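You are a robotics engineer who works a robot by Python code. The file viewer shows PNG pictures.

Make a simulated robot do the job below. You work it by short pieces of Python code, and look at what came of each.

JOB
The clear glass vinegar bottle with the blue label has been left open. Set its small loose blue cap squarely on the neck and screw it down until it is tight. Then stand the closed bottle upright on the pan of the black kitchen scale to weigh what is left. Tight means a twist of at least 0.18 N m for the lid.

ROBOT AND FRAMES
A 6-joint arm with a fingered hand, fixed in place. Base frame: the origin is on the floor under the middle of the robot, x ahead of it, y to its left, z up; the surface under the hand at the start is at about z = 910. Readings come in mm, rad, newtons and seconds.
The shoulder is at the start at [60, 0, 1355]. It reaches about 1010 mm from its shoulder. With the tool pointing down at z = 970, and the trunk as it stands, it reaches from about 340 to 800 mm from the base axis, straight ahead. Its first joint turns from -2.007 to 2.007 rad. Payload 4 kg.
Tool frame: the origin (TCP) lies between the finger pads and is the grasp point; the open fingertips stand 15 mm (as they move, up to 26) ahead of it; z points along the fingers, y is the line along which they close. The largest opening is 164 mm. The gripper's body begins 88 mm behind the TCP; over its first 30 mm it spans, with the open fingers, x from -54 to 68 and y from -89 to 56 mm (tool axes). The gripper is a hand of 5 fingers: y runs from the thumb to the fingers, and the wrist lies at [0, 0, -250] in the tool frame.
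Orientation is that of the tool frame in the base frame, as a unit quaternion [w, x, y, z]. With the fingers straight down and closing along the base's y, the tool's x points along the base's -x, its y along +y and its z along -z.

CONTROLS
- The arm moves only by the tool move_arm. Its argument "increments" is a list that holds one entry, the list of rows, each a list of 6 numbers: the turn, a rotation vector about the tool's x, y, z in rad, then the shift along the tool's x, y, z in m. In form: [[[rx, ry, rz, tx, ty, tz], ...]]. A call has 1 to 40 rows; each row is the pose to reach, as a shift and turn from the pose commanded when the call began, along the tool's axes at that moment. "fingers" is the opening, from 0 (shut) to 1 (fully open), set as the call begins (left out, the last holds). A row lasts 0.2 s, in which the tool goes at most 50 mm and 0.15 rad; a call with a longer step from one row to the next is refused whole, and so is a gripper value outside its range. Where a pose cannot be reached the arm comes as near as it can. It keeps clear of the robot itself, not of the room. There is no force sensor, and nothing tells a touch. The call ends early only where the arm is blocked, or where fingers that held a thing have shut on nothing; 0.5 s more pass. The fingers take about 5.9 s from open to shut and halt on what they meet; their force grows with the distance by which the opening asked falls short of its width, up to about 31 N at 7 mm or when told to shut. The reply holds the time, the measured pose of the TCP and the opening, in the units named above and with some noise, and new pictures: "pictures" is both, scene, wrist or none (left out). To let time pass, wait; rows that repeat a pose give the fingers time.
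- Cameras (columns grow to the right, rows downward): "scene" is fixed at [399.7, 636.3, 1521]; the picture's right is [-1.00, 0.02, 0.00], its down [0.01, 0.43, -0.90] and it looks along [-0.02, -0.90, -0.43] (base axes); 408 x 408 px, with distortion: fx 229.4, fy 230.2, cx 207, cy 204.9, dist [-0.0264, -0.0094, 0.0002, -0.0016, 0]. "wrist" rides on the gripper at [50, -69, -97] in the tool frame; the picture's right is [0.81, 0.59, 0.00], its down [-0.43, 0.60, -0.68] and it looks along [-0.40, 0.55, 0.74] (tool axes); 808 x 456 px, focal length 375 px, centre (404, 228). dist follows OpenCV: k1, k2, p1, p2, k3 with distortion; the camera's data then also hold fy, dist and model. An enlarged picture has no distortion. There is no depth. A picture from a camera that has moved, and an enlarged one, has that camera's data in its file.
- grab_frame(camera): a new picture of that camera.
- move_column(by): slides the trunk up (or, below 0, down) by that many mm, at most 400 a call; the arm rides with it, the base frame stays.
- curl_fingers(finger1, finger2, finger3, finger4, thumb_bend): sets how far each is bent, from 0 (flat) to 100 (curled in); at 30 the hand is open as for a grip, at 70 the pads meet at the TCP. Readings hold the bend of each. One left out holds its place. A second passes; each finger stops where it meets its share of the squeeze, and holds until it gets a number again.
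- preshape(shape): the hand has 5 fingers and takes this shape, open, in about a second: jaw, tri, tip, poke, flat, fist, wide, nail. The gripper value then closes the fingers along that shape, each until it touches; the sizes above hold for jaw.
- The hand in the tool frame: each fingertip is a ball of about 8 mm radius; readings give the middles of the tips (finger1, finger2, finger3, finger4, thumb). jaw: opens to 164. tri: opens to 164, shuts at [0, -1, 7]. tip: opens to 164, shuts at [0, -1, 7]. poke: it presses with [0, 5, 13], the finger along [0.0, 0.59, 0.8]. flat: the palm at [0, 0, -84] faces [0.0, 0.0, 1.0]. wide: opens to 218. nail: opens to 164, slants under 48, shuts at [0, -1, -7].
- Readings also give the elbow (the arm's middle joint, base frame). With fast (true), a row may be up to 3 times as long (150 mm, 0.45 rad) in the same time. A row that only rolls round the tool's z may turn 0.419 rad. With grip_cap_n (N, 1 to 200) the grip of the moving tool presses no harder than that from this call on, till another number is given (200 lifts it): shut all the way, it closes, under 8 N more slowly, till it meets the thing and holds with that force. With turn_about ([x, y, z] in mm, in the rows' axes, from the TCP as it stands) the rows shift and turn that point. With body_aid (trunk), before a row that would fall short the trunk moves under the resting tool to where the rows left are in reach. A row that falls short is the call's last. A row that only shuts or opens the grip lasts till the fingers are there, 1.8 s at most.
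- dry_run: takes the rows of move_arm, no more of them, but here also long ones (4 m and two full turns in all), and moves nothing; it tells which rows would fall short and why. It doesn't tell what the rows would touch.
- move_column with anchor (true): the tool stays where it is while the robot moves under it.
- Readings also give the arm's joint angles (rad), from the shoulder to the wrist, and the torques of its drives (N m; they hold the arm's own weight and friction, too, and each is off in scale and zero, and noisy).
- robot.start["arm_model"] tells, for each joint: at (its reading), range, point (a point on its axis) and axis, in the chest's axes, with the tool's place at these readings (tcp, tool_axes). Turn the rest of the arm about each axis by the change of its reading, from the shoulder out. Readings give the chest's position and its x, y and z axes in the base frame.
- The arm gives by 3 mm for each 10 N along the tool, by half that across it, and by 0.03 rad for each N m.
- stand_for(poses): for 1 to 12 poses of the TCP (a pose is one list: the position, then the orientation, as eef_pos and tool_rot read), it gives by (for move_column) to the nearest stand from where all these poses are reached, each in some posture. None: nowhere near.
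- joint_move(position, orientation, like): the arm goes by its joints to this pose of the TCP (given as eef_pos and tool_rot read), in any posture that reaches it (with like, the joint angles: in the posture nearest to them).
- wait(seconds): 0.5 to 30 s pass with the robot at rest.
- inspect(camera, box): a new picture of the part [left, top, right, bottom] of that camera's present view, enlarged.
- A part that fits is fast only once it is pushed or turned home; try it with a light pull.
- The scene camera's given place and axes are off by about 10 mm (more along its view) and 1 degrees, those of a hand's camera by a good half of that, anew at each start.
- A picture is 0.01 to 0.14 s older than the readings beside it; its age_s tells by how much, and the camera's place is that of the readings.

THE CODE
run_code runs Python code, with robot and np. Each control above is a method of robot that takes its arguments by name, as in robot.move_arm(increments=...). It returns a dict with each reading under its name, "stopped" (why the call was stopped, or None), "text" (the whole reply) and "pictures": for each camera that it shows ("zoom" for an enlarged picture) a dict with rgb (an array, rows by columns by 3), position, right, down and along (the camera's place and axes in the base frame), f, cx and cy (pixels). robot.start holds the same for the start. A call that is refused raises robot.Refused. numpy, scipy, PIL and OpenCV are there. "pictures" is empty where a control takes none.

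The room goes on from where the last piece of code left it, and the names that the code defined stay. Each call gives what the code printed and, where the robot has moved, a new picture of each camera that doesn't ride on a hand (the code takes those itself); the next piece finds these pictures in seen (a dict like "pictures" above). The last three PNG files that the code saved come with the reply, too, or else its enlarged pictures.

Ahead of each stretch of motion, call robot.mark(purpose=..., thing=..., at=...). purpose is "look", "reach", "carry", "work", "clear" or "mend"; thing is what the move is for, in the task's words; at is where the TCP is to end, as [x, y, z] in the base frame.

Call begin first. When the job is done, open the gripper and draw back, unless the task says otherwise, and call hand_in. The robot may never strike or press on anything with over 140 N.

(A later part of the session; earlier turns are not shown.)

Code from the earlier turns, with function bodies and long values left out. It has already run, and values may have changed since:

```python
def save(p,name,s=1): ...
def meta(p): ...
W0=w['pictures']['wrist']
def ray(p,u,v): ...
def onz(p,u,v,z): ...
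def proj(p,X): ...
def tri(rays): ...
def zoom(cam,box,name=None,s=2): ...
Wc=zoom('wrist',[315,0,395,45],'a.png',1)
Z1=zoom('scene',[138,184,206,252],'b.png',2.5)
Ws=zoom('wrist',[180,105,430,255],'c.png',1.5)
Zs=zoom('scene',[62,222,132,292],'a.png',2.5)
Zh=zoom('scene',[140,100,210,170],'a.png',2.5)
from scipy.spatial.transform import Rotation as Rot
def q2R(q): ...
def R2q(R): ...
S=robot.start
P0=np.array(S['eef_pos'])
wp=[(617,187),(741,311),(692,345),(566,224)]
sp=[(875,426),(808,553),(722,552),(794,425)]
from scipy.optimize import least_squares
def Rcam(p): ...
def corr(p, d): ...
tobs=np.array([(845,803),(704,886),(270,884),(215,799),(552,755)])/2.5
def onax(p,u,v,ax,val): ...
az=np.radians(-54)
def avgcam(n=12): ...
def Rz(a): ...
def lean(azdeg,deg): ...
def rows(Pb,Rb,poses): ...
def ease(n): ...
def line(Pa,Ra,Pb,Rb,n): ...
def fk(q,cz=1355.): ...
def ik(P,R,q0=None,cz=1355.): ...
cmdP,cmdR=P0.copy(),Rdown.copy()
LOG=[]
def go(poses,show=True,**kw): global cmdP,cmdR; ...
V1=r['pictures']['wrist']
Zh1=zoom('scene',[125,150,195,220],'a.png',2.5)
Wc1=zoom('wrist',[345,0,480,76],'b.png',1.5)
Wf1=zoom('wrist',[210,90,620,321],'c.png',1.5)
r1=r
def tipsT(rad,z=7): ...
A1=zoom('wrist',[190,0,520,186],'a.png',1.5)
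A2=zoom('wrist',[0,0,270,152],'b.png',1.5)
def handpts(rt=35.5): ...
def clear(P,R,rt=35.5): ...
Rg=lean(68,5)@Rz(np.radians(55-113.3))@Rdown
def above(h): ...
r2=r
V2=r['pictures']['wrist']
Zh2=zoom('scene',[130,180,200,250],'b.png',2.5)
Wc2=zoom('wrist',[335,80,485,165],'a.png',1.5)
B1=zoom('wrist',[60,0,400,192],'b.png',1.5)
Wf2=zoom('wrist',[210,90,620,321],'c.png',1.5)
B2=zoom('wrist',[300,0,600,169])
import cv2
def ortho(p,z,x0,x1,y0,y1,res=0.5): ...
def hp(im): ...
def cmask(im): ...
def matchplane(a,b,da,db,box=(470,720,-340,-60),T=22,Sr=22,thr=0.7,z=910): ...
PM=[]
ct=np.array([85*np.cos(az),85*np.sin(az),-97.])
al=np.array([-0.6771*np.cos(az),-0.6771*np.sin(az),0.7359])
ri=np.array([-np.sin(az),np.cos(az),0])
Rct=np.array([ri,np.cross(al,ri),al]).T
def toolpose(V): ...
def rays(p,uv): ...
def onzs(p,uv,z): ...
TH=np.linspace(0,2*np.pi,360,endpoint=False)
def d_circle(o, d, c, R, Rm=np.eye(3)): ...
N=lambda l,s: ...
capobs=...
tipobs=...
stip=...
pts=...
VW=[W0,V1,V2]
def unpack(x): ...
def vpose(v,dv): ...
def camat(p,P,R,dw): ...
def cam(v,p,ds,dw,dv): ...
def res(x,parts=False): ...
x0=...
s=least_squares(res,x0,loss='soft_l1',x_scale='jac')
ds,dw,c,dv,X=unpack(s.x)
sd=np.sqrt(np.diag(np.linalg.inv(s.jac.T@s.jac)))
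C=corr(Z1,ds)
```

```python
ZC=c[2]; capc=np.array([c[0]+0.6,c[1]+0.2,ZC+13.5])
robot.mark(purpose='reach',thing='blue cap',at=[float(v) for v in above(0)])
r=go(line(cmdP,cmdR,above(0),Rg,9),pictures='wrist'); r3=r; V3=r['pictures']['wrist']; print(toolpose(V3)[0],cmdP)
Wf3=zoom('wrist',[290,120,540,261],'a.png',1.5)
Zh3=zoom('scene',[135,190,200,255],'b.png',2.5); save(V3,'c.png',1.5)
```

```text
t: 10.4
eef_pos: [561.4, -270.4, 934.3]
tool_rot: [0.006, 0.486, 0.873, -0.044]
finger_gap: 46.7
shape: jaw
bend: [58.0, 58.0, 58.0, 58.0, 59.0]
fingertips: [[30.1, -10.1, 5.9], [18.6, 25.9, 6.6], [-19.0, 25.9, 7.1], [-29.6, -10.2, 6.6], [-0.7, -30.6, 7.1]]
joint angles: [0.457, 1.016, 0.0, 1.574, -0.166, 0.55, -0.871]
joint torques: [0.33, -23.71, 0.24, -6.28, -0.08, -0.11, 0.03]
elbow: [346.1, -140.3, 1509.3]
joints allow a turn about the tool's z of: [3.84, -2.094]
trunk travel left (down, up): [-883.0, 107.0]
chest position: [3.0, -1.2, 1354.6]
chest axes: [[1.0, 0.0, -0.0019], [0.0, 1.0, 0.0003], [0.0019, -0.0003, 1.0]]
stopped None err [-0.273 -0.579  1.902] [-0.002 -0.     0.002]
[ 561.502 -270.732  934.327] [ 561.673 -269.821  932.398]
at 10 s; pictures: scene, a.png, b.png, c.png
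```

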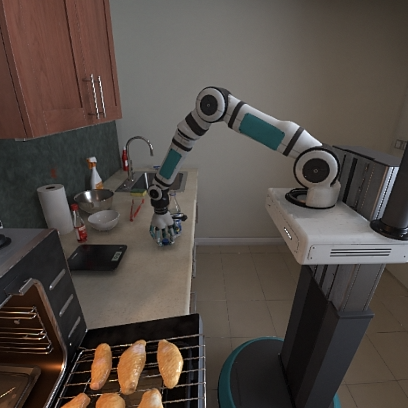

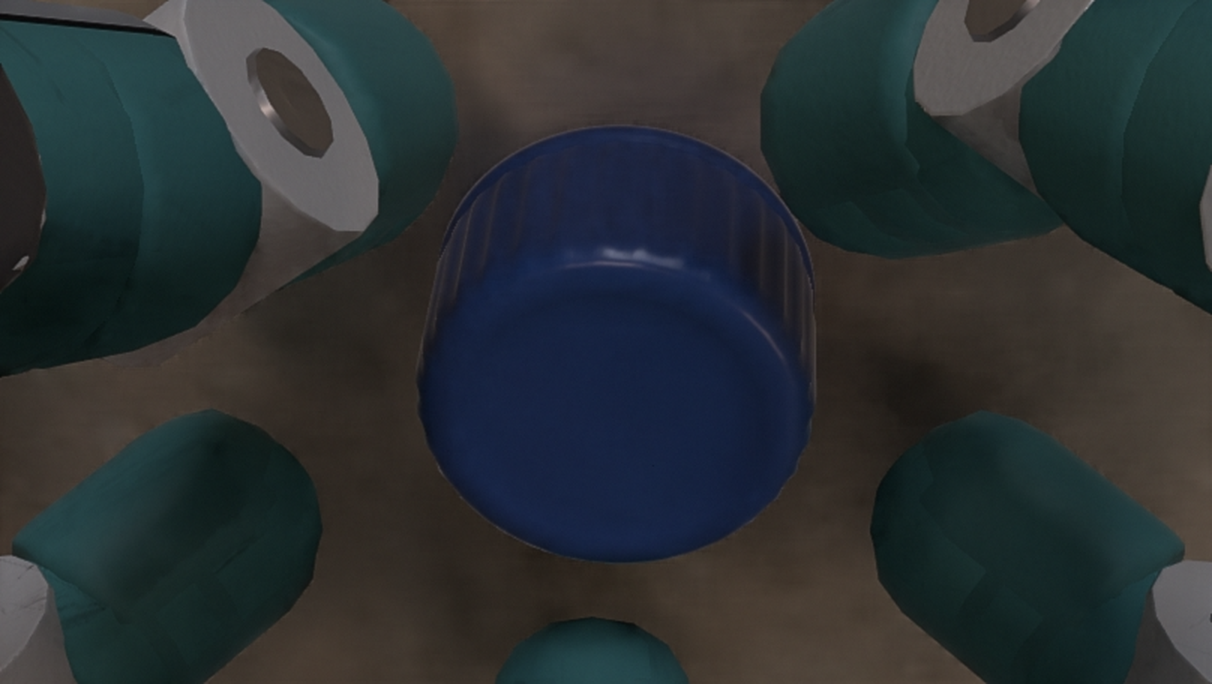

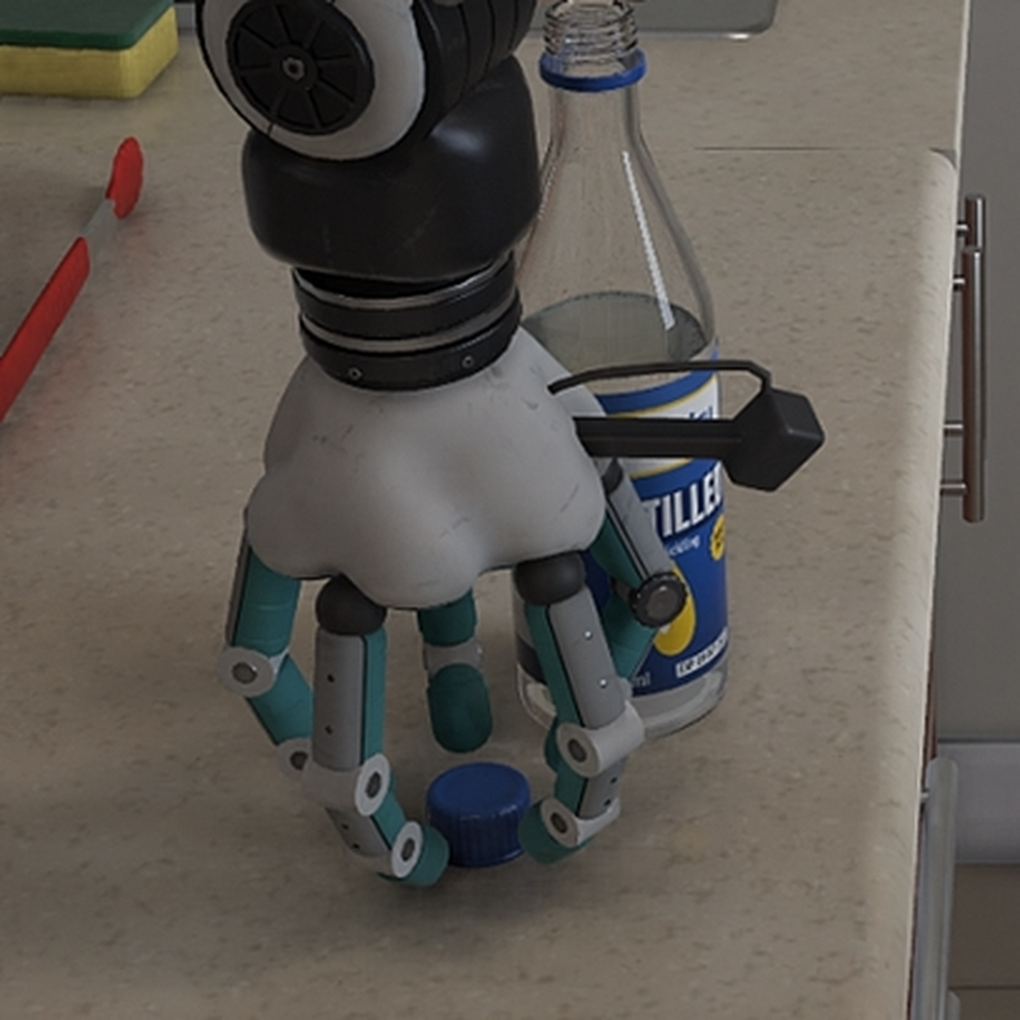

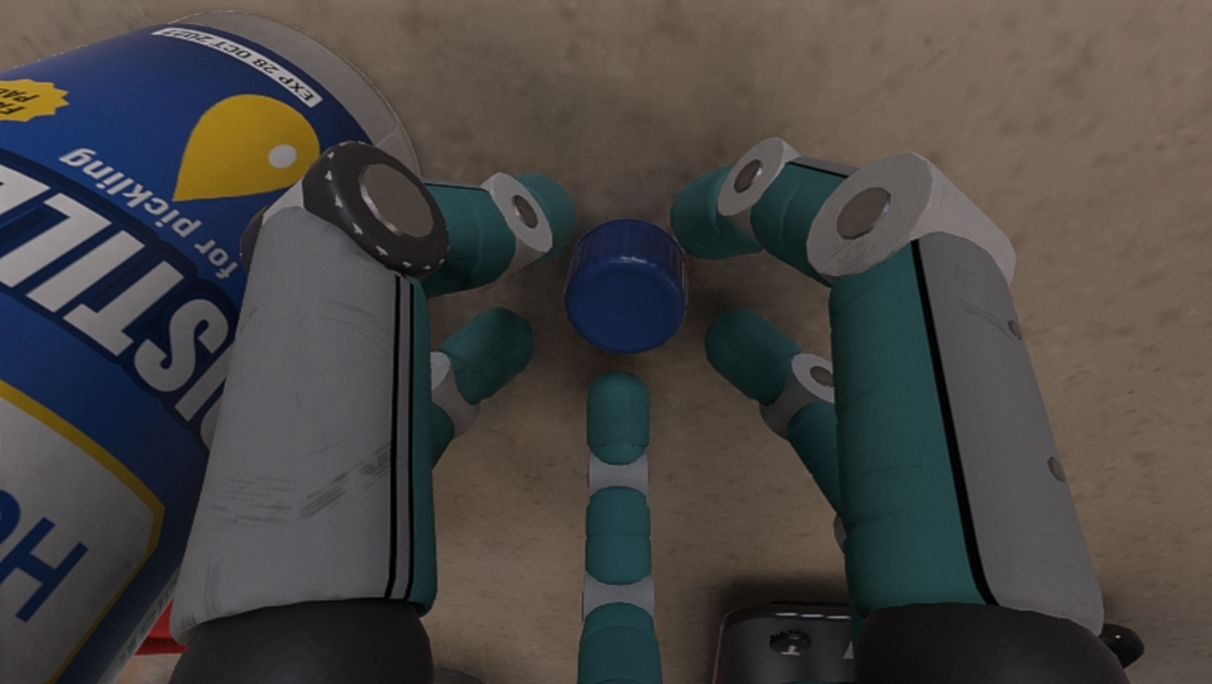

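```python
VW.append(V3)
capobs.append((3,Wf3,N([(622,124),(540,141),(480,179),(445,235),(700,142),(760,179),(805,240)],1.5),N([(620,563),(540,548),(470,506),(430,445),(700,549),(760,513),(800,458)],1.5)))
stip.append((3,Zh3,31.5,{0:(548,835),1:(422,858),3:(462,723)}))
pts[4].append((3,V3,N((282,156),1.5))); pts[5].append((3,V3,N((174,201),1.5)))
m=matchplane(V2,V3,dw,dw)
if m: PM.append((2,V2,np.array([o[0] for o in m]),3,V3,np.array([o[1] for o in m])))
def refit():
    global ds,dw,c,dv,X,s
    x0=np.r_[ds,dw,c,np.zeros(6*len(VW)),np.concatenate([tri([ray(p,*uv) for v,p,uv in ob])[0] for ob in pts])]
    s=least_squares(res,x0,loss='soft_l1',x_scale='jac'); ds,dw,c,dv,X=unpack(s.x); sd=np.sqrt(np.diag(np.linalg.inv(s.jac.T@s.jac)))
    print(ds,dw,c,dv,X,sep='\n'); print(sd[:19]); print({k:(len(v),round(float(np.sqrt(np.mean(v**2))),2)) for k,v in res(s.x,True).items()})
refit()
P,R=vpose(3,dv); print('tip ring centre rel. cap base',P+R@[0,0,6.9]-c[:3])
B3b=zoom('wrist',[0,0,320,181],'a.png',1.5)
```

```text
8 [-0.87   0.369] [0.131 0.094]
[ 0.012  0.004 -0.013  5.996 -1.727  9.67 ]
[ 0.012 -0.002 -0.005 -3.235  1.84  -5.477]
[ 560.736 -270.484  911.459   15.639   15.088   17.989    8.287]
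[[ 0.001  0.001 -0.    -0.077  0.323 -0.821]
 [ 0.    -0.     0.     0.155 -0.176  0.02 ]
 [-0.001  0.001  0.001 -0.194  0.056  0.026]
 [ 0.    -0.001 -0.     0.148 -0.155  0.517]]
[[ 731.802 -181.154  930.458]
 [ 731.591 -121.458  930.483]
 [ 755.616 -121.544  930.548]
 [ 755.71  -181.226  930.531]
 [ 510.025 -322.901  953.9  ]
 [ 507.397 -325.052  975.328]
 [ 501.653 -337.236 1015.688]]
[0.004 0.003 0.002 3.178 4.09  2.84  0.001 0.002 0.002 0.329 0.244 0.589 0.365 0.329 0.698 0.083 0.111 0.303 0.12 ]
{'prior': (38, 0.66), 'cap': (58, 0.47), 'tip': (50, 0.8), 'stip': (32, 0.98), 'pts': (42, 0.42), 'plane': (424, 0.17)}
tip ring centre rel. cap base [ 0.702 -0.974 16.512]
at 10 s; pictures: a.png
```

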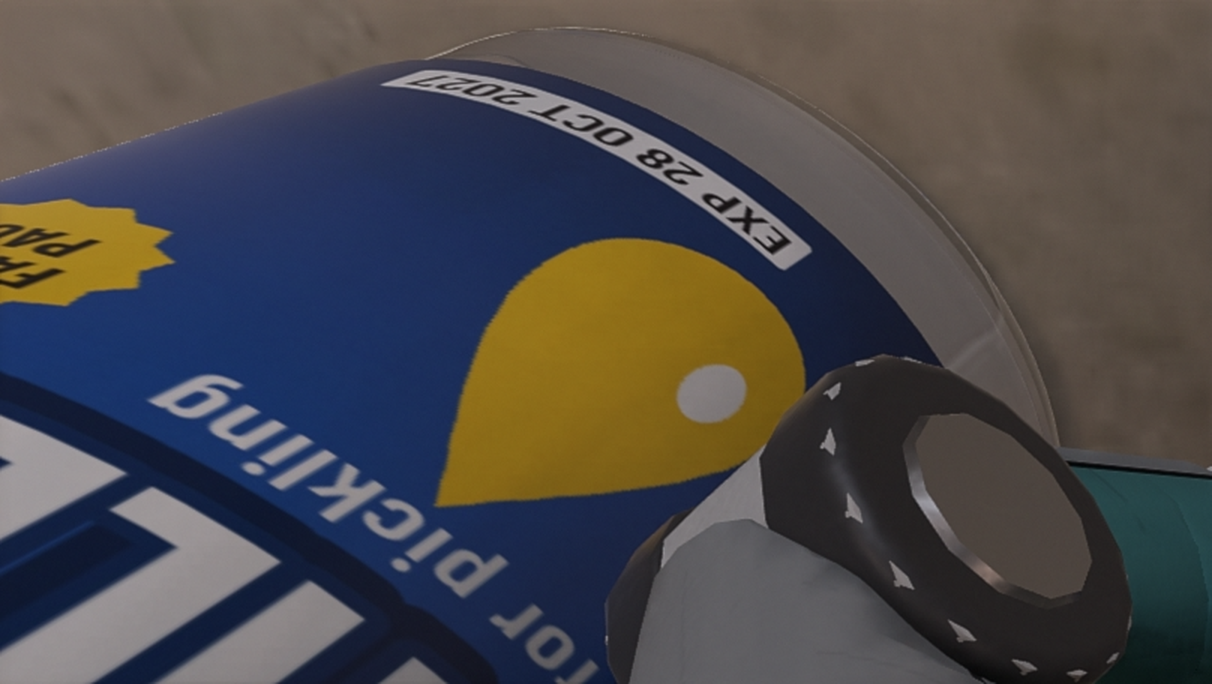

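```python
tgt=cmdP+[-0.7,1.0,-4.7]
robot.mark(purpose='reach',thing='blue cap',at=[float(v) for v in tgt])
r=go(line(cmdP,cmdR,tgt,cmdR,2),fingers=0.225,pictures='wrist',show=False)
P,R=toolpose(r['pictures']['wrist']); rel=P+R@[0,0,6.9]-c[:3]; print(rel,r['eef_pos'],r['finger_gap'])
if np.hypot(*rel[:2])<1.5 and 10<rel[2]<13:
    r=go([(cmdP,cmdR)],fingers=0.0,pictures='wrist'); r4=r; V4=r['pictures']['wrist']; print(toolpose(V4)[0],cmdP)
Wf4=zoom('wrist',[290,120,540,261],'a.png',1.5)
Zh4=zoom('scene',[135,190,200,255],'b.png',2.5)
```

```text
[-2.231  0.348 11.009] [560.4, -269.7, 928.8] 37.0
at 11 s; pictures: scene, a.png, b.png
```

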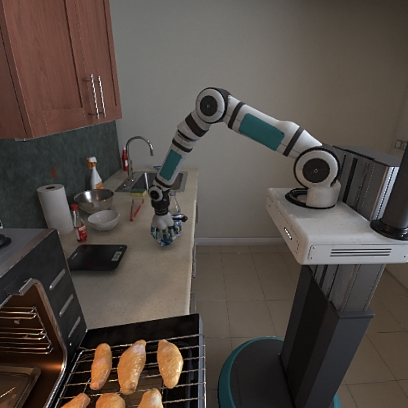

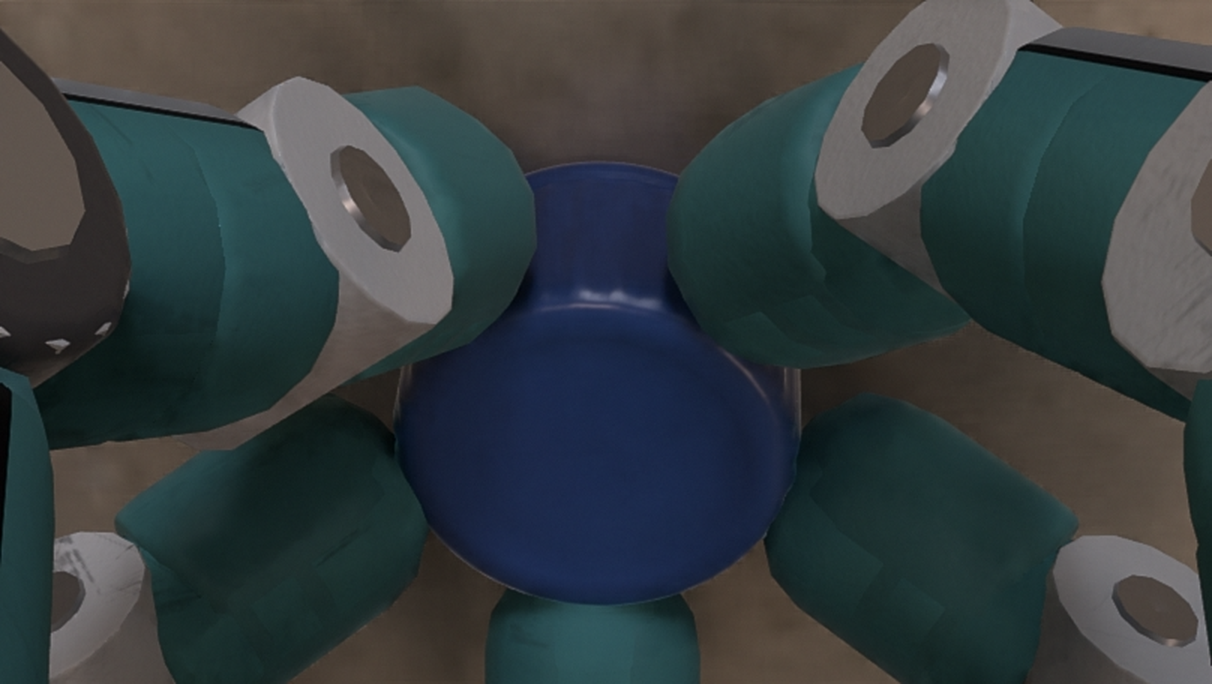

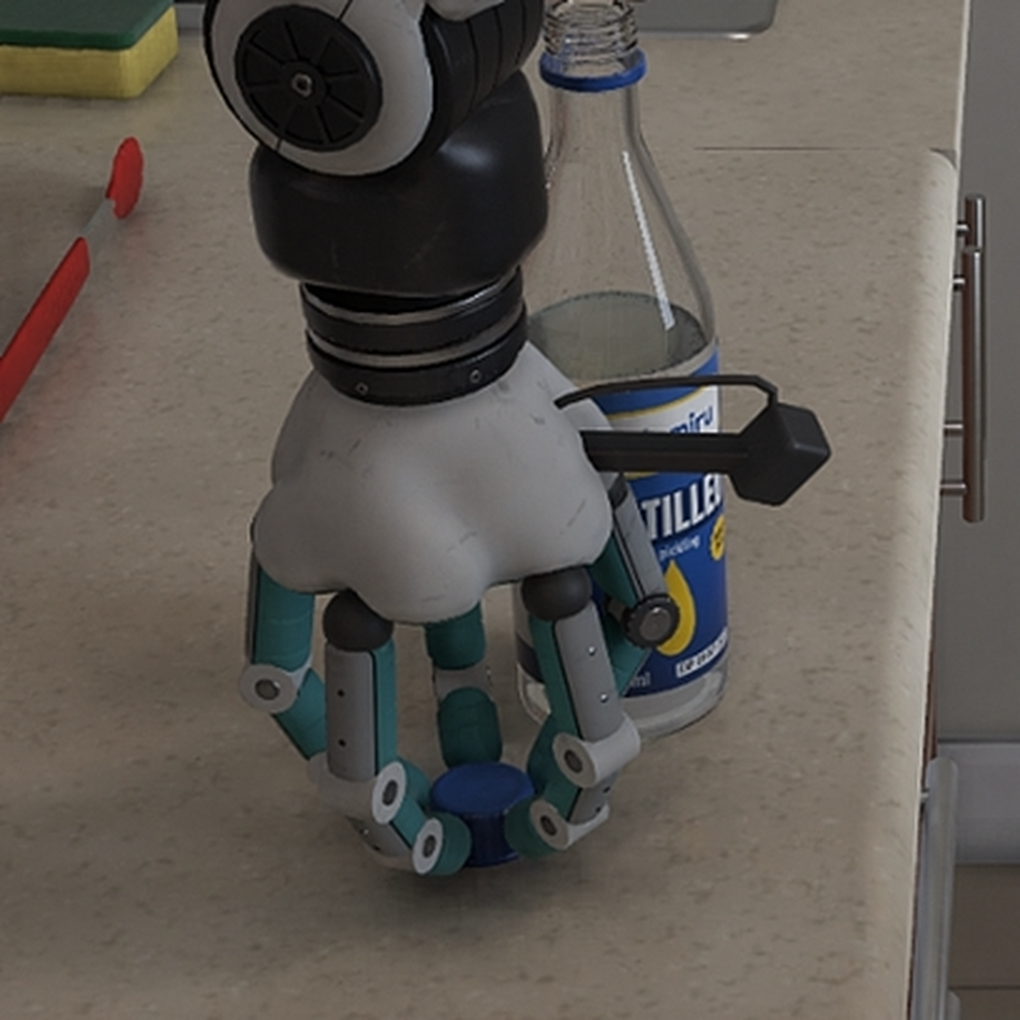

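```python
print(r['text']); print(toolpose(Wf4)[0],meta(Wf4)); save(r['pictures']['wrist'],'c.png',1.5)
r=go([(cmdP,cmdR)],fingers=0.0,pictures='wrist'); r4=r; V4=r['pictures']['wrist']; print(toolpose(V4)[0],cmdP)
Wf4=zoom('wrist',[290,120,540,261],'a.png',1.5); print(toolpose(Wf4)[0])
Zh4=zoom('scene',[135,190,200,255],'b.png',2.5)
```

```text
t: 11.3
eef_pos: [560.4, -269.7, 928.8]
tool_rot: [0.006, 0.486, 0.873, -0.043]
finger_gap: 37.0
shape: jaw
bend: [64.0, 64.0, 64.0, 64.0, 61.0]
fingertips: [[21.5, -6.8, 3.8], [11.9, 16.8, 3.7], [-13.2, 17.6, 3.8], [-20.8, -7.2, 3.9], [0.0, -22.3, 5.1]]
joint angles: [0.457, 1.021, 0.0, 1.576, -0.169, 0.541, -0.869]
joint torques: [0.3, -22.46, 0.19, -6.73, 0.02, -0.08, -0.01]
elbow: [349.5, -141.9, 1505.2]
joints allow a turn about the tool's z of: [3.84, -2.094]
trunk travel left (down, up): [-883.0, 107.0]
chest position: [2.7, -1.0, 1354.7]
chest axes: [[1.0, 0.0, -0.0017], [0.0, 1.0, 0.0002], [0.0017, -0.0002, 1.0]]
[ 558.727 -269.58   929.342] {'position': array([ 477.1, -255.5, 1028.2]), 'right': array([ 0.071,  0.994, -0.083]), 'down': array([0.755, 0.   , 0.655]), 'along': array([ 0.651, -0.109, -0.751]), 'f': 1211.5, 'cx': 368.4, 'cy': 349.2, 'age_s': 0.02}
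t: 12.2
eef_pos: [560.4, -269.8, 928.3]
tool_rot: [0.005, 0.485, 0.873, -0.045]
finger_gap: 38.3
shape: jaw
bend: [66.0, 66.0, 66.0, 65.0, 61.0]
fingertips: [[18.6, -6.3, 3.0], [11.8, 15.4, 3.3], [-12.0, 16.7, 2.5], [-20.1, -7.0, 3.3], [0.5, -20.4, 2.9]]
joint angles: [0.457, 1.023, 0.0, 1.576, -0.169, 0.541, -0.869]
joint torques: [0.17, -23.37, 0.15, -6.53, -0.01, -0.04, 0.0]
elbow: [349.5, -141.9, 1505.2]
joints allow a turn about the tool's z of: [3.84, -2.094]
trunk travel left (down, up): [-883.0, 107.0]
chest position: [2.9, -1.1, 1354.6]
chest axes: [[1.0, 0.0, -0.0018], [0.0, 1.0, 0.0003], [0.0018, -0.0003, 1.0]]
stopped None err [-0.573 -0.979  0.602] [-0.003  0.003  0.003]
[ 558.82  -269.684  928.837] [ 560.973 -268.821  927.698]
[ 558.82  -269.684  928.837]
at 12 s; pictures: scene, c.png, a.png, b.png
```

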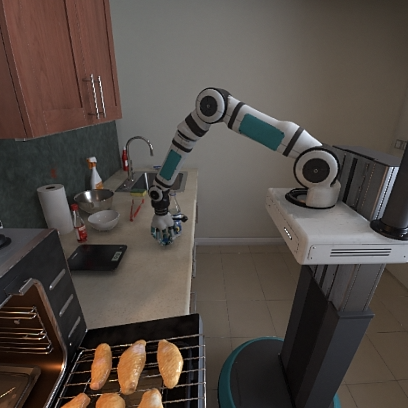

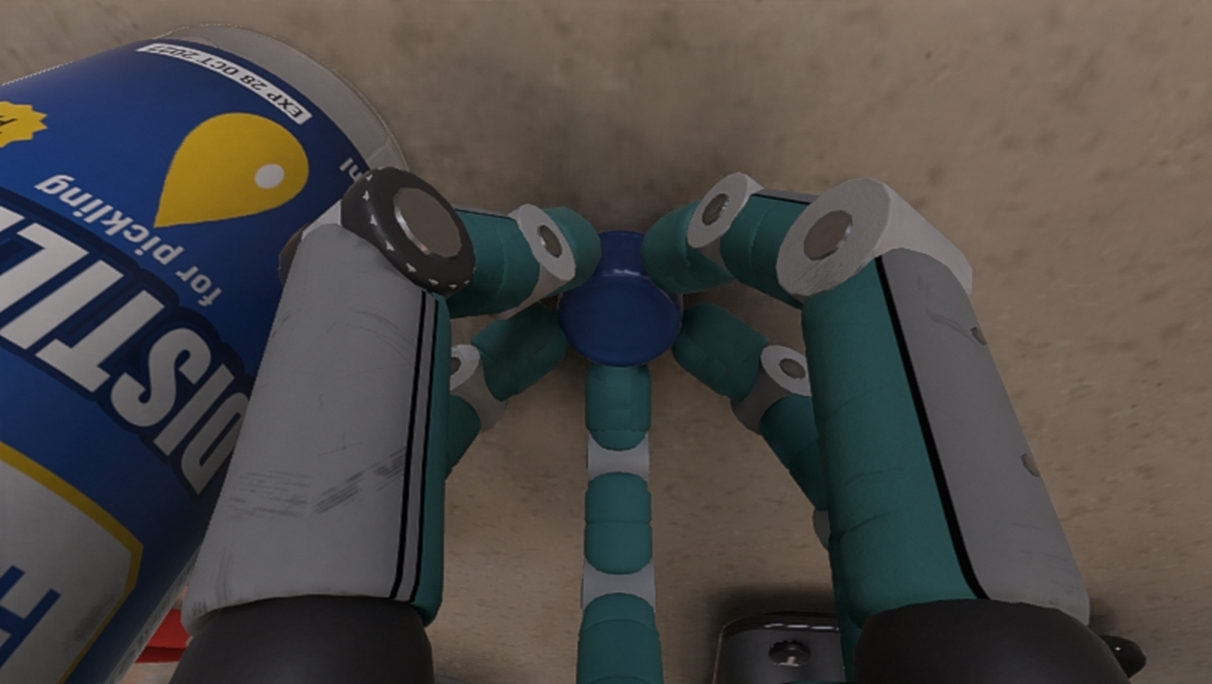

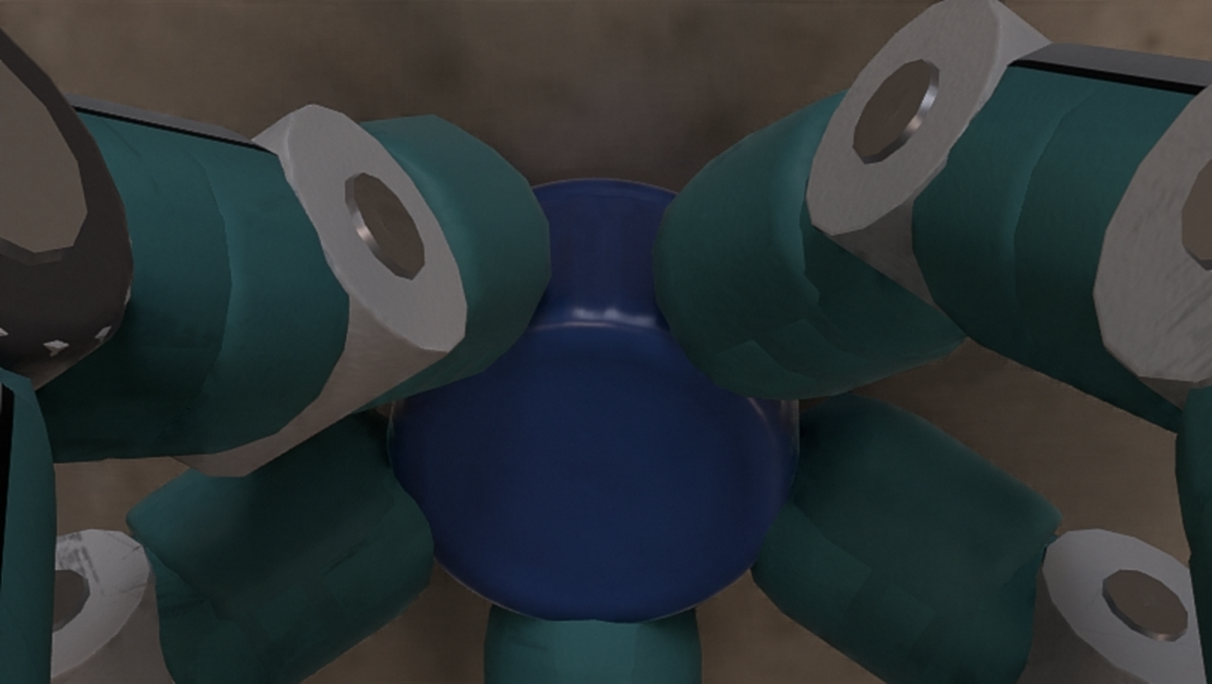

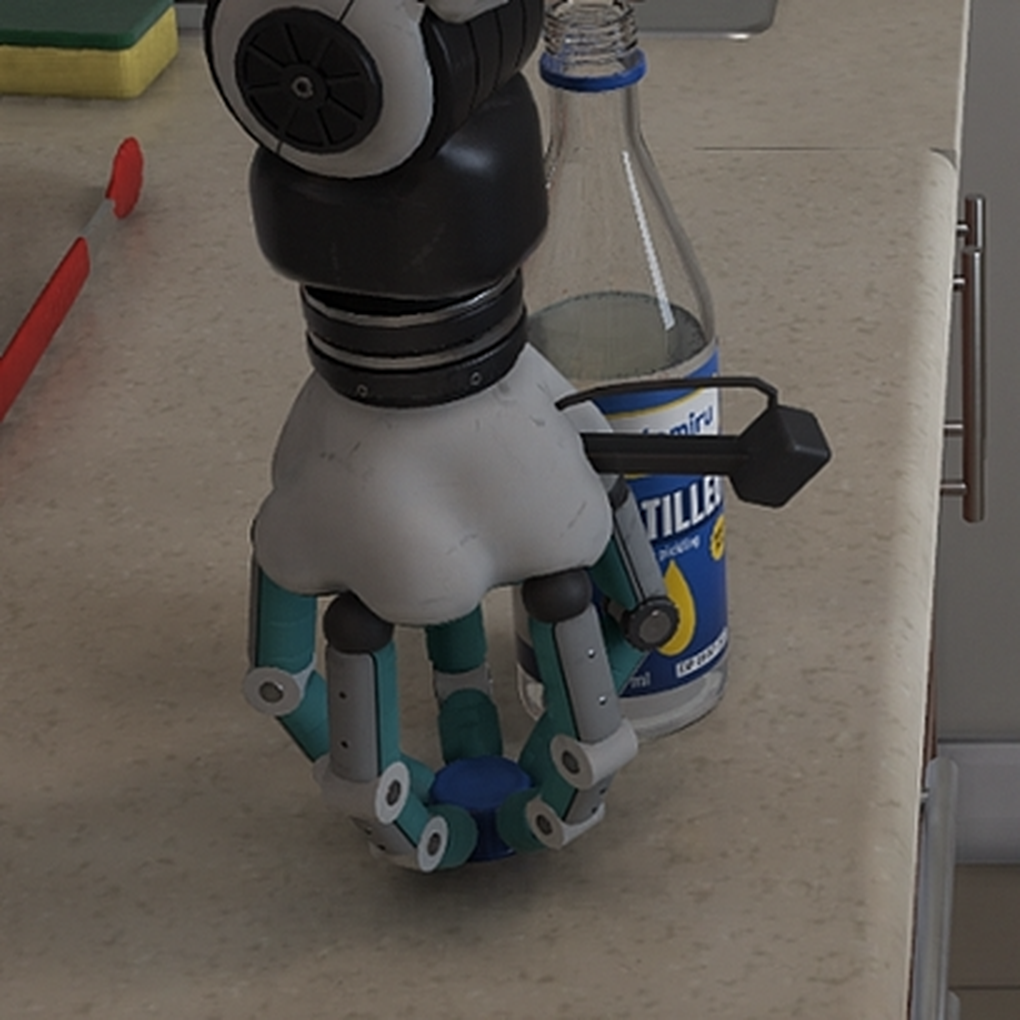

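```python
Zk4=zoom('scene',[156,232,176,252],'a.png',2.5); print(meta(Zk4))
def bright(p,name,s=1.5,g=0.6):
    im=(np.asarray(p['rgb'])/255.)**g*255; save({'rgb':im},name,s)
bright(Zk4,'a.png',2.5)
Wk4=zoom('wrist',[320,148,510,255]); bright(Wk4,'b.png')
```

```text
{'position': array([ 399.7,  636.3, 1521. ]), 'right': array([-1.   ,  0.021,  0.   ]), 'down': array([ 0.009,  0.426, -0.905]), 'along': array([-0.019, -0.905, -0.426]), 'f': 3317.9, 'cx': 797.4, 'cy': -331.0, 'age_s': 0.046}
at 12 s; pictures: a.png, b.png
```

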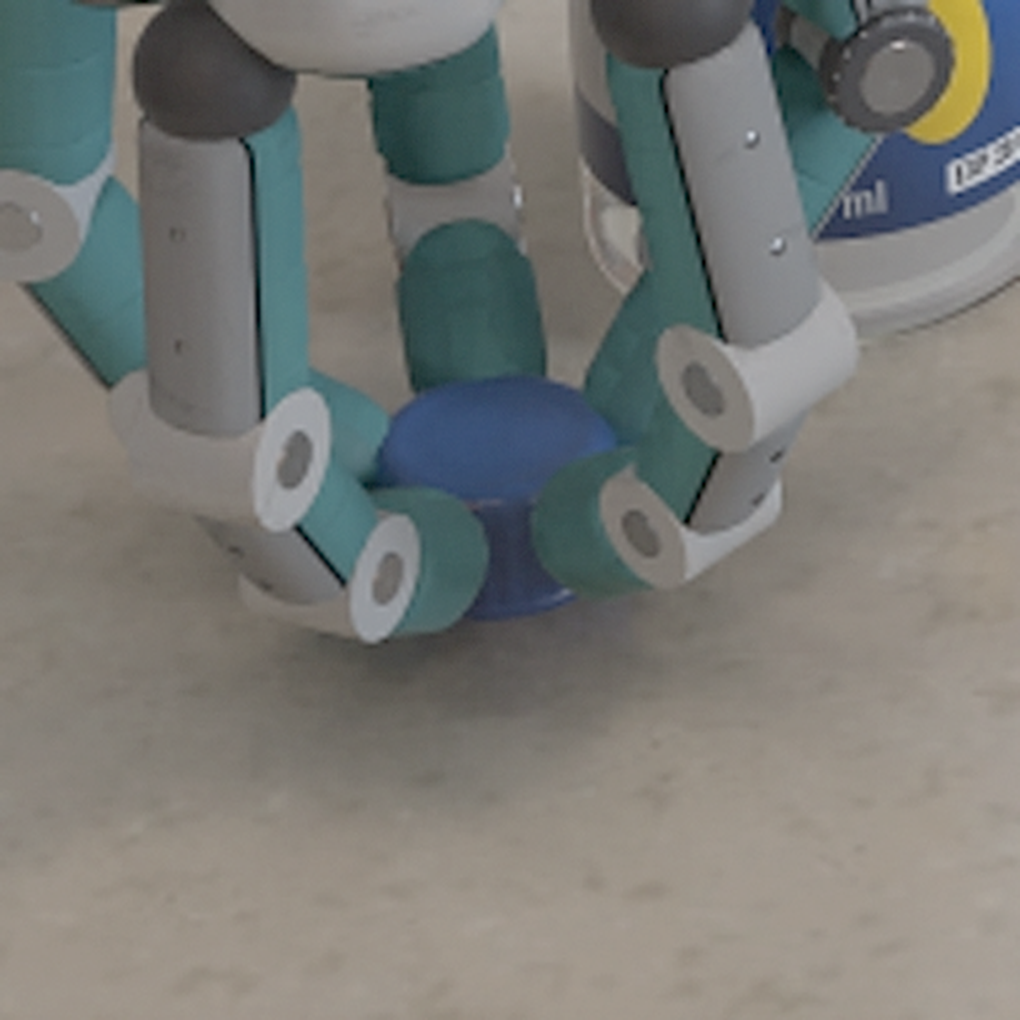

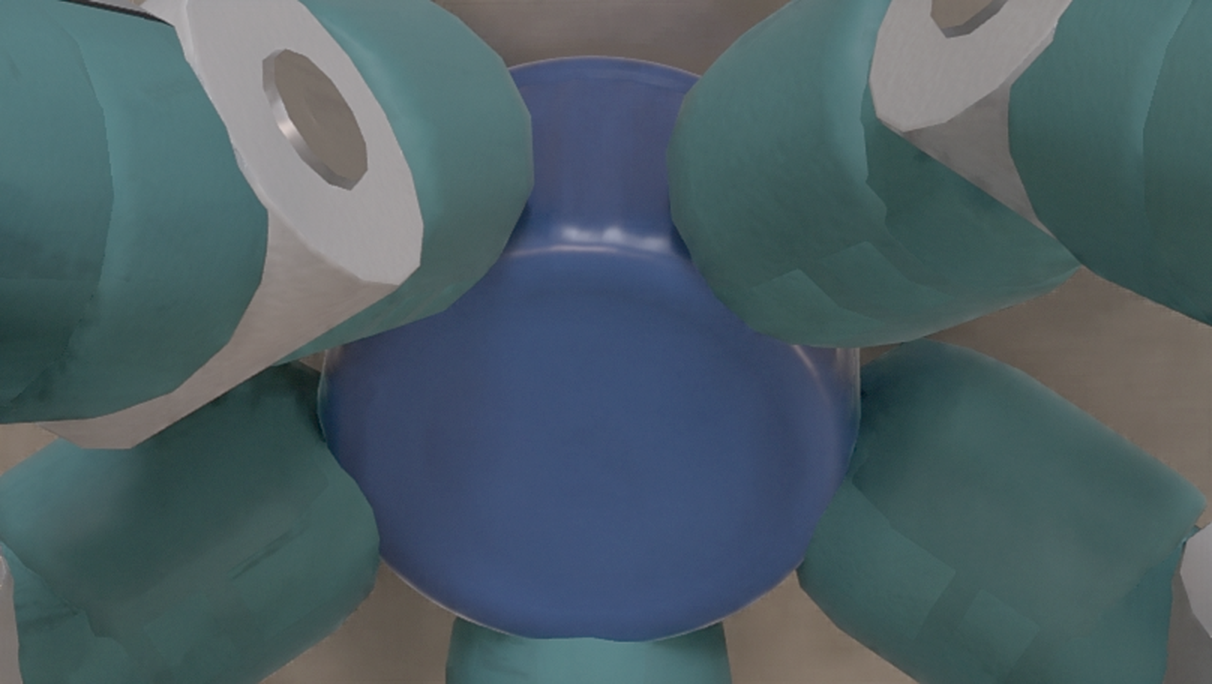

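```python
def capres(q,cb,Rm,b,t,sg):
    l=[]
    if len(b): l+=list(d_circle(*rays(q,b),cb+Rm@[0,0,0.2],c[3],Rm)/sg)
    if len(t): l+=list((d_circle(*rays(q,t),cb+Rm@[0,0,c[5]-2],c[4]-2,Rm)-2)/sg)
    return l
P4,R4=toolpose(V4)
wb=N([(595,55),(550,58),(512,66),(650,61),(695,73)],1.5); wt=N([(385,563),(420,594),(470,621),(520,636),(660,638),(720,620),(770,591),(795,568),(318,400),(860,410)],1.5)
sb=N([(480,620),(520,617),(555,609),(575,599)],2.5); st=N([(500,376),(450,383),(410,402),(388,430),(540,378),(580,393),(608,420)],2.5)
def f(x):
    Rm=Rot.from_rotvec([x[3],x[4],0]).as_matrix()
    return np.r_[capres(corr(Wk4,dw),x[:3],Rm,wb,wt,0.12),capres(corr(Zk4,ds),x[:3]+x[5:8],Rm,sb,st,0.25),x[5:8]/0.7]
s4=least_squares(f,np.r_[c[:3]+[0,0,2],0,0,0,0,0]); print(s4.x,np.degrees(s4.x[3:5]),np.sqrt(np.diag(np.linalg.inv(s4.jac.T@s4.jac))),s4.fun)
capT=R4.T@(s4.x[:3]-P4); axT=R4.T@Rot.from_rotvec([s4.x[3],s4.x[4],0]).as_matrix()[:,2]; print(capT,axT,R4.T[:,2])
# bottle
lab=[(3,B3b,N([(420,59),(500,63),(600,91),(700,139),(800,211),(880,290),(930,350)],1.5)),(2,B1,N([(680,3),(740,55),(800,122),(840,195),(860,270),(856,340),(835,385)],1.5)),('s',Z1,N([(470,741),(510,753),(550,755),(600,745),(635,728)],2.5))]
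side=[(3,B3b,N([(5,179),(200,122),(350,75)],1.5)),(2,B1,N([(5,99),(200,34),(290,5)],1.5)),('s',Z1,N([(432,450),(642,446),(447,700),(650,696)],2.5))]
def f(x):
    l=[]
    for v,p,uv in lab: l+=list(d_circle(*rays(cam(v,p,ds,dw,dv),uv),x[:3],x[3]))
    for v,p,uv in side:
        o,d=rays(cam(v,p,ds,dw,dv),uv); n=np.cross(d,[0,0,1]); n/=np.linalg.norm(n,axis=1)[:,None]; l+=list(np.abs(n@(x[:3]-o))-x[3])
    return np.array(l)
sb_=least_squares(f,[527,-353,925,33]); print(sb_.x,sb_.fun)
bot=sb_.x[:2].copy()
Zn=zoom('scene',[162,185,182,205]); bright(Zn,'a.png',2.5,0.8)
print(onax(corr(Z1,ds),517.5/2.5,101/2.5,1,bot[1]))
```

```text
[ 558.43  -270.718  912.224   -0.017    0.007    1.31    -0.655    0.603] [-0.958  0.42 ] [0.323 0.128 0.254 0.01  0.022 0.232 0.584 0.41 ] [-0.137 -0.095 -0.103 -0.491 -0.478 -0.594  0.543  0.696  0.128 -0.374 -0.195 -0.536 -1.235  1.079  2.957 -1.181 -1.208 -0.74  -1.447 -0.693  0.257
  0.08  -2.472 -0.631 -1.406 -0.888  1.872 -0.935  0.861]
[ 0.187  0.288 16.647] [-0.041 -0.055 -0.998] [-0.052 -0.07  -0.996]
[ 526.665 -351.273  930.501   32.978] [-0.011 -0.    -0.114 -0.138 -0.223 -0.232  0.022  0.033 -0.298  0.141  0.408  0.535  0.161 -0.753  0.325 -0.101 -0.095 -0.216  0.329  0.02  -0.166
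 -0.172 -0.138  0.195  0.315 -0.251  0.302  0.27  -0.192]
[ 526.965 -351.273 1142.182]
at 12 s; pictures: a.png
```

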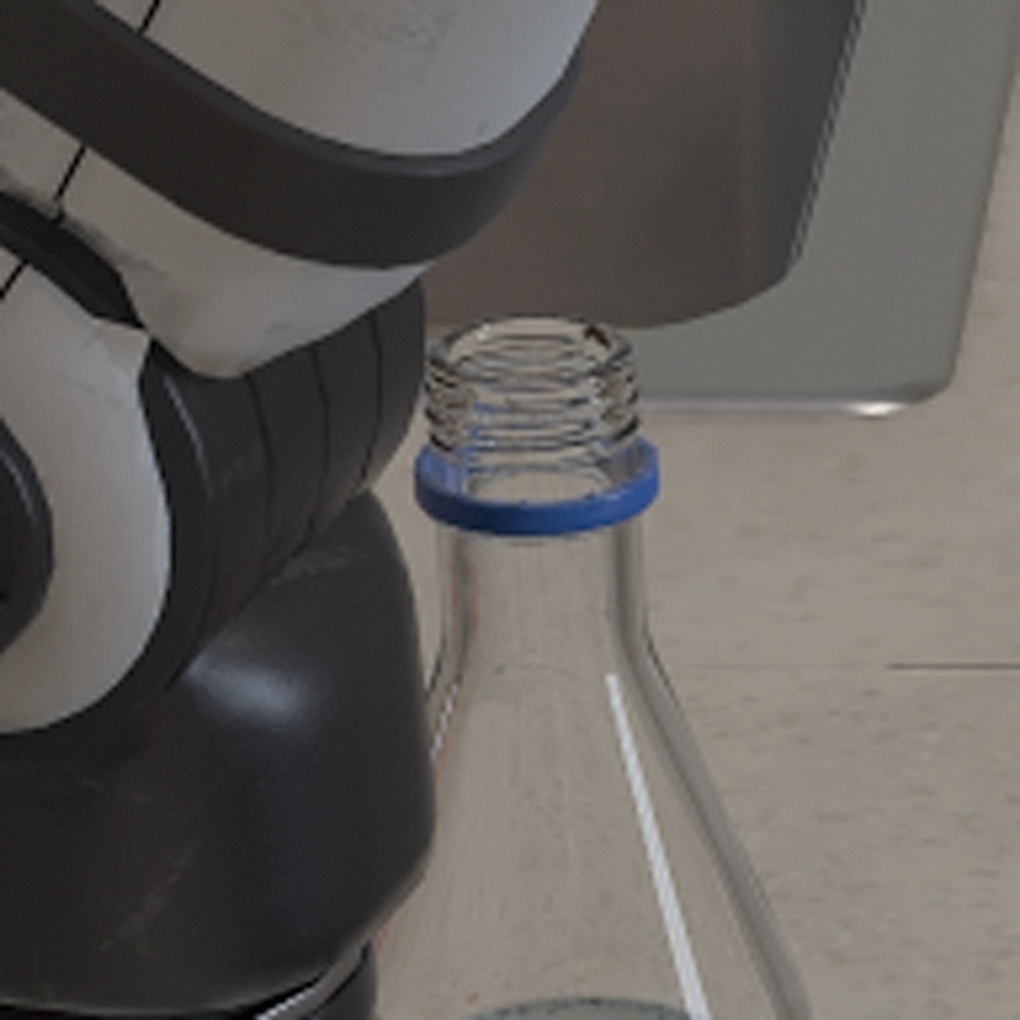

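```python
axT=np.array([-0.046,-0.061,-0.997]);axT/=np.linalg.norm(axT); capT=np.array([0.3,0.4,16.5])
a=Rg@axT; Rl=Rot.from_rotvec(np.cross(a,[0,0,1])).as_matrix()@Rg
ZM=1142.
def capat(xy,z,yaw):
    R=Rz(yaw)@Rl; return np.array([xy[0],xy[1],z])-R@capT,R
for y in [1.7,1.8,1.85,1.9]: print(y,ik(*capat(bot,ZM,y))[0])
yaw0=1.82
Pe,Re=capat(bot,ZM+50,yaw0)
def bez(ps,s):
    ps=[np.array(p,float) for p in ps]
    while len(ps)>1: ps=[a*(1-s)+b*s for a,b in zip(ps,ps[1:])]
    return ps[0]
def sm(t): t=np.clip(t,0,1); return t*t*(3-2*t)
n=30; ts=np.arange(1,n+1)/n
up=-Rg[:,2]; rv=Rot.from_matrix(Re@cmdR.T).as_rotvec()
path=[(bez([cmdP,cmdP+up*170,cmdP+up*300,Pe+[10,25,15],Pe],sm(t)),Rot.from_rotvec(rv*sm((t-0.24)/0.76)).as_matrix()@cmdR) for t in ts]
for P,R in path: print(P,[(float(a),b) for a,b in clear(P,R,21)][:1],round(float(np.linalg.norm((P+R@capT)[:2]-bot)),1))
print(robot.dry_run(increments=[rows(cmdP,cmdR,path)])['text'])
```

```text
1.7 [ 0.66   0.575 -0.     1.668  0.041  0.83  -2.941]
1.8 [ 0.664  0.577  0.     1.665  0.05   0.835 -3.05 ]
1.85 [ 0.665  0.578  0.     1.663  0.055  0.838 -3.104]
1.9 [ 0.667  0.58   0.     1.661  0.059  0.841 -3.158]
[ 561.045 -268.642  929.904] [(8.4, 'palm-86')] 88.6
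[ 561.254 -268.125  936.29 ] [(9.0, 'palm-86')] 89.1
[ 561.585 -267.305  946.471] [(10.1, 'palm-86')] 90.0
[ 562.016 -266.236  960.01 ] [(12.8, 'palm-86')] 91.2
[ 562.516 -264.994  976.421] [(16.3, 'th')] 92.5
[ 563.039 -263.688  995.171] [(17.9, 'th')] 93.9
[ 563.526 -262.458 1015.687] [(21.5, 'th')] 95.2
[ 563.907 -261.473 1037.366] [(25.7, 'th')] 96.3
[ 564.101 -260.922 1059.591] [(30.4, 'th')] 96.9
[ 564.027 -261.    1081.754] [(34.4, 'th')] 96.8
[ 563.61  -261.888 1103.274] [(33.4, 'th')] 95.8
[ 562.785 -263.739 1123.623] [(33.8, 'th')] 93.8
[ 561.51  -266.656 1142.349] [(34.6, 'th')] 90.6
[ 559.769 -270.68  1159.093] [(36.5, 'th')] 86.3
[ 557.576 -275.783 1173.606] [(41.9, 'th')] 80.8
[ 554.975 -281.862 1185.751] [(46.4, 'th')] 74.2
[ 552.041 -288.743 1195.509] [(49.2, 'th')] 66.8
[ 548.873 -296.197 1202.968] [(52.0, 'th')] 58.8
[ 545.587 -303.953 1208.309] [(54.5, 'th')] 50.4
[ 542.306 -311.72  1211.788] [(56.0, 'f1')] 42.1
[ 539.151 -319.213 1213.711] [(55.9, 'f1')] 34.1
[ 536.229 -326.177 1214.409] [(56.0, 'f1')] 26.6
[ 533.628 -332.403 1214.215] [(55.7, 'f1')] 20.0
[ 531.406 -337.749 1213.438] [(55.0, 'f1')] 14.3
[ 529.589 -342.145 1212.352] [(53.5, 'f2')] 9.6
[ 528.175 -345.587 1211.182] [(52.2, 'f2')] 5.9
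[ 527.14  -348.128 1210.103] [(51.0, 'f2')] 3.2
[ 526.442 -349.853 1209.242] [(50.2, 'f2')] 1.4
[ 526.04  -350.852 1208.685] [(49.7, 'f2')] 0.3
[ 525.908 -351.181 1208.49 ] [(49.5, 'f2')] 0.0
would fall short: row 30 (row 30: joint 6 at its end (1 is at the shoulder); short by 4.0 mm and 0.035 rad; no clear posture reaches the last pose from here; it does with the tool turned by [-0.175, -0.192, -0.017] rad about the base axes; with body_aid the robot looks for a place from which the rows are in reach)
fingertips at the last pose, as now bent (base frame): [[516.0, -369.0, 1206.0], [506.0, -350.0, 1205.0], [522.0, -332.0, 1206.0], [544.0, -342.0, 1208.0], [540.0, -366.0, 1208.0]]
at 12 s; pictures: scene
```

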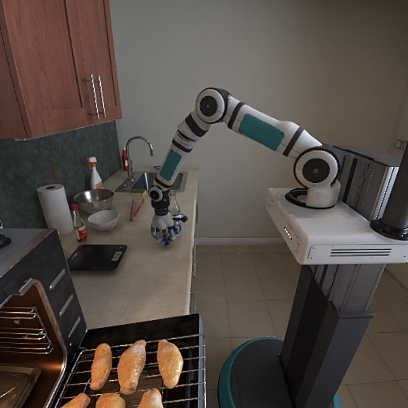

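```python
yaw0=1.66
Pe,Re=capat(bot,ZM+50,yaw0); rv=Rot.from_matrix(Re@cmdR.T).as_rotvec()
n=24; ts=np.arange(1,n+1)/n
path=[(bez([cmdP,cmdP+up*170,cmdP+up*300,Pe+[10,25,15],Pe],sm(t)),Rot.from_rotvec(rv*sm((t-0.24)/0.76)).as_matrix()@cmdR) for t in ts]
d=robot.dry_run(increments=[rows(cmdP,cmdR,path)]); print(d['text'])
assert d['text'].startswith('every')
robot.mark(purpose='carry',thing='blue cap',at=[float(v) for v in capat(bot,ZM-10,yaw0)[0]])
r=go(path,pictures='wrist'); r5=r; V5=r['pictures']['wrist']; print(toolpose(V5)[0],cmdP)
Wn5=zoom('wrist',[335,100,495,190]); bright(Wn5,'a.png',1.5,0.7)
Wk5=zoom('wrist',[320,148,510,255]); bright(Wk5,'b.png')
Zn5=zoom('scene',[152,163,192,203]); bright(Zn5,'c.png',2.5,0.7)
```

```text
every row is in reach
fingertips at the last pose, as now bent (base frame): [[513.0, -367.0, 1206.0], [506.0, -346.0, 1205.0], [525.0, -331.0, 1206.0], [545.0, -345.0, 1208.0], [537.0, -368.0, 1208.0]]
t: 17.3
eef_pos: [523.9, -351.3, 1208.9]
tool_rot: [0.029, -0.316, 0.948, -0.021]
finger_gap: 38.3
shape: jaw
bend: [66.0, 66.0, 66.0, 65.0, 61.0]
fingertips: [[18.6, -6.3, 3.0], [12.2, 15.8, 2.8], [-12.0, 16.7, 2.5], [-20.1, -7.0, 3.3], [0.5, -20.4, 2.9]]
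joint angles: [0.66, 0.497, 0.0, 1.648, 0.033, 0.927, -2.894]
joint torques: [0.1, -19.35, 0.29, -9.19, 0.11, -0.27, 0.04]
elbow: [221.4, -124.6, 1645.2]
joints allow a turn about the tool's z of: [5.76, 0.0]
trunk travel left (down, up): [-883.0, 107.0]
chest position: [1.4, -0.9, 1355.6]
chest axes: [[1.0, 0.0, -0.0013], [0.0, 1.0, 0.0005], [0.0013, -0.0005, 1.0]]
stopped None err [-2.033 -0.238  0.41 ] [-0.     0.005  0.001]
[ 524.457 -352.02  1208.69 ] [ 525.933 -351.062 1208.49 ]
at 17 s; pictures: scene, a.png, b.png, c.png
```

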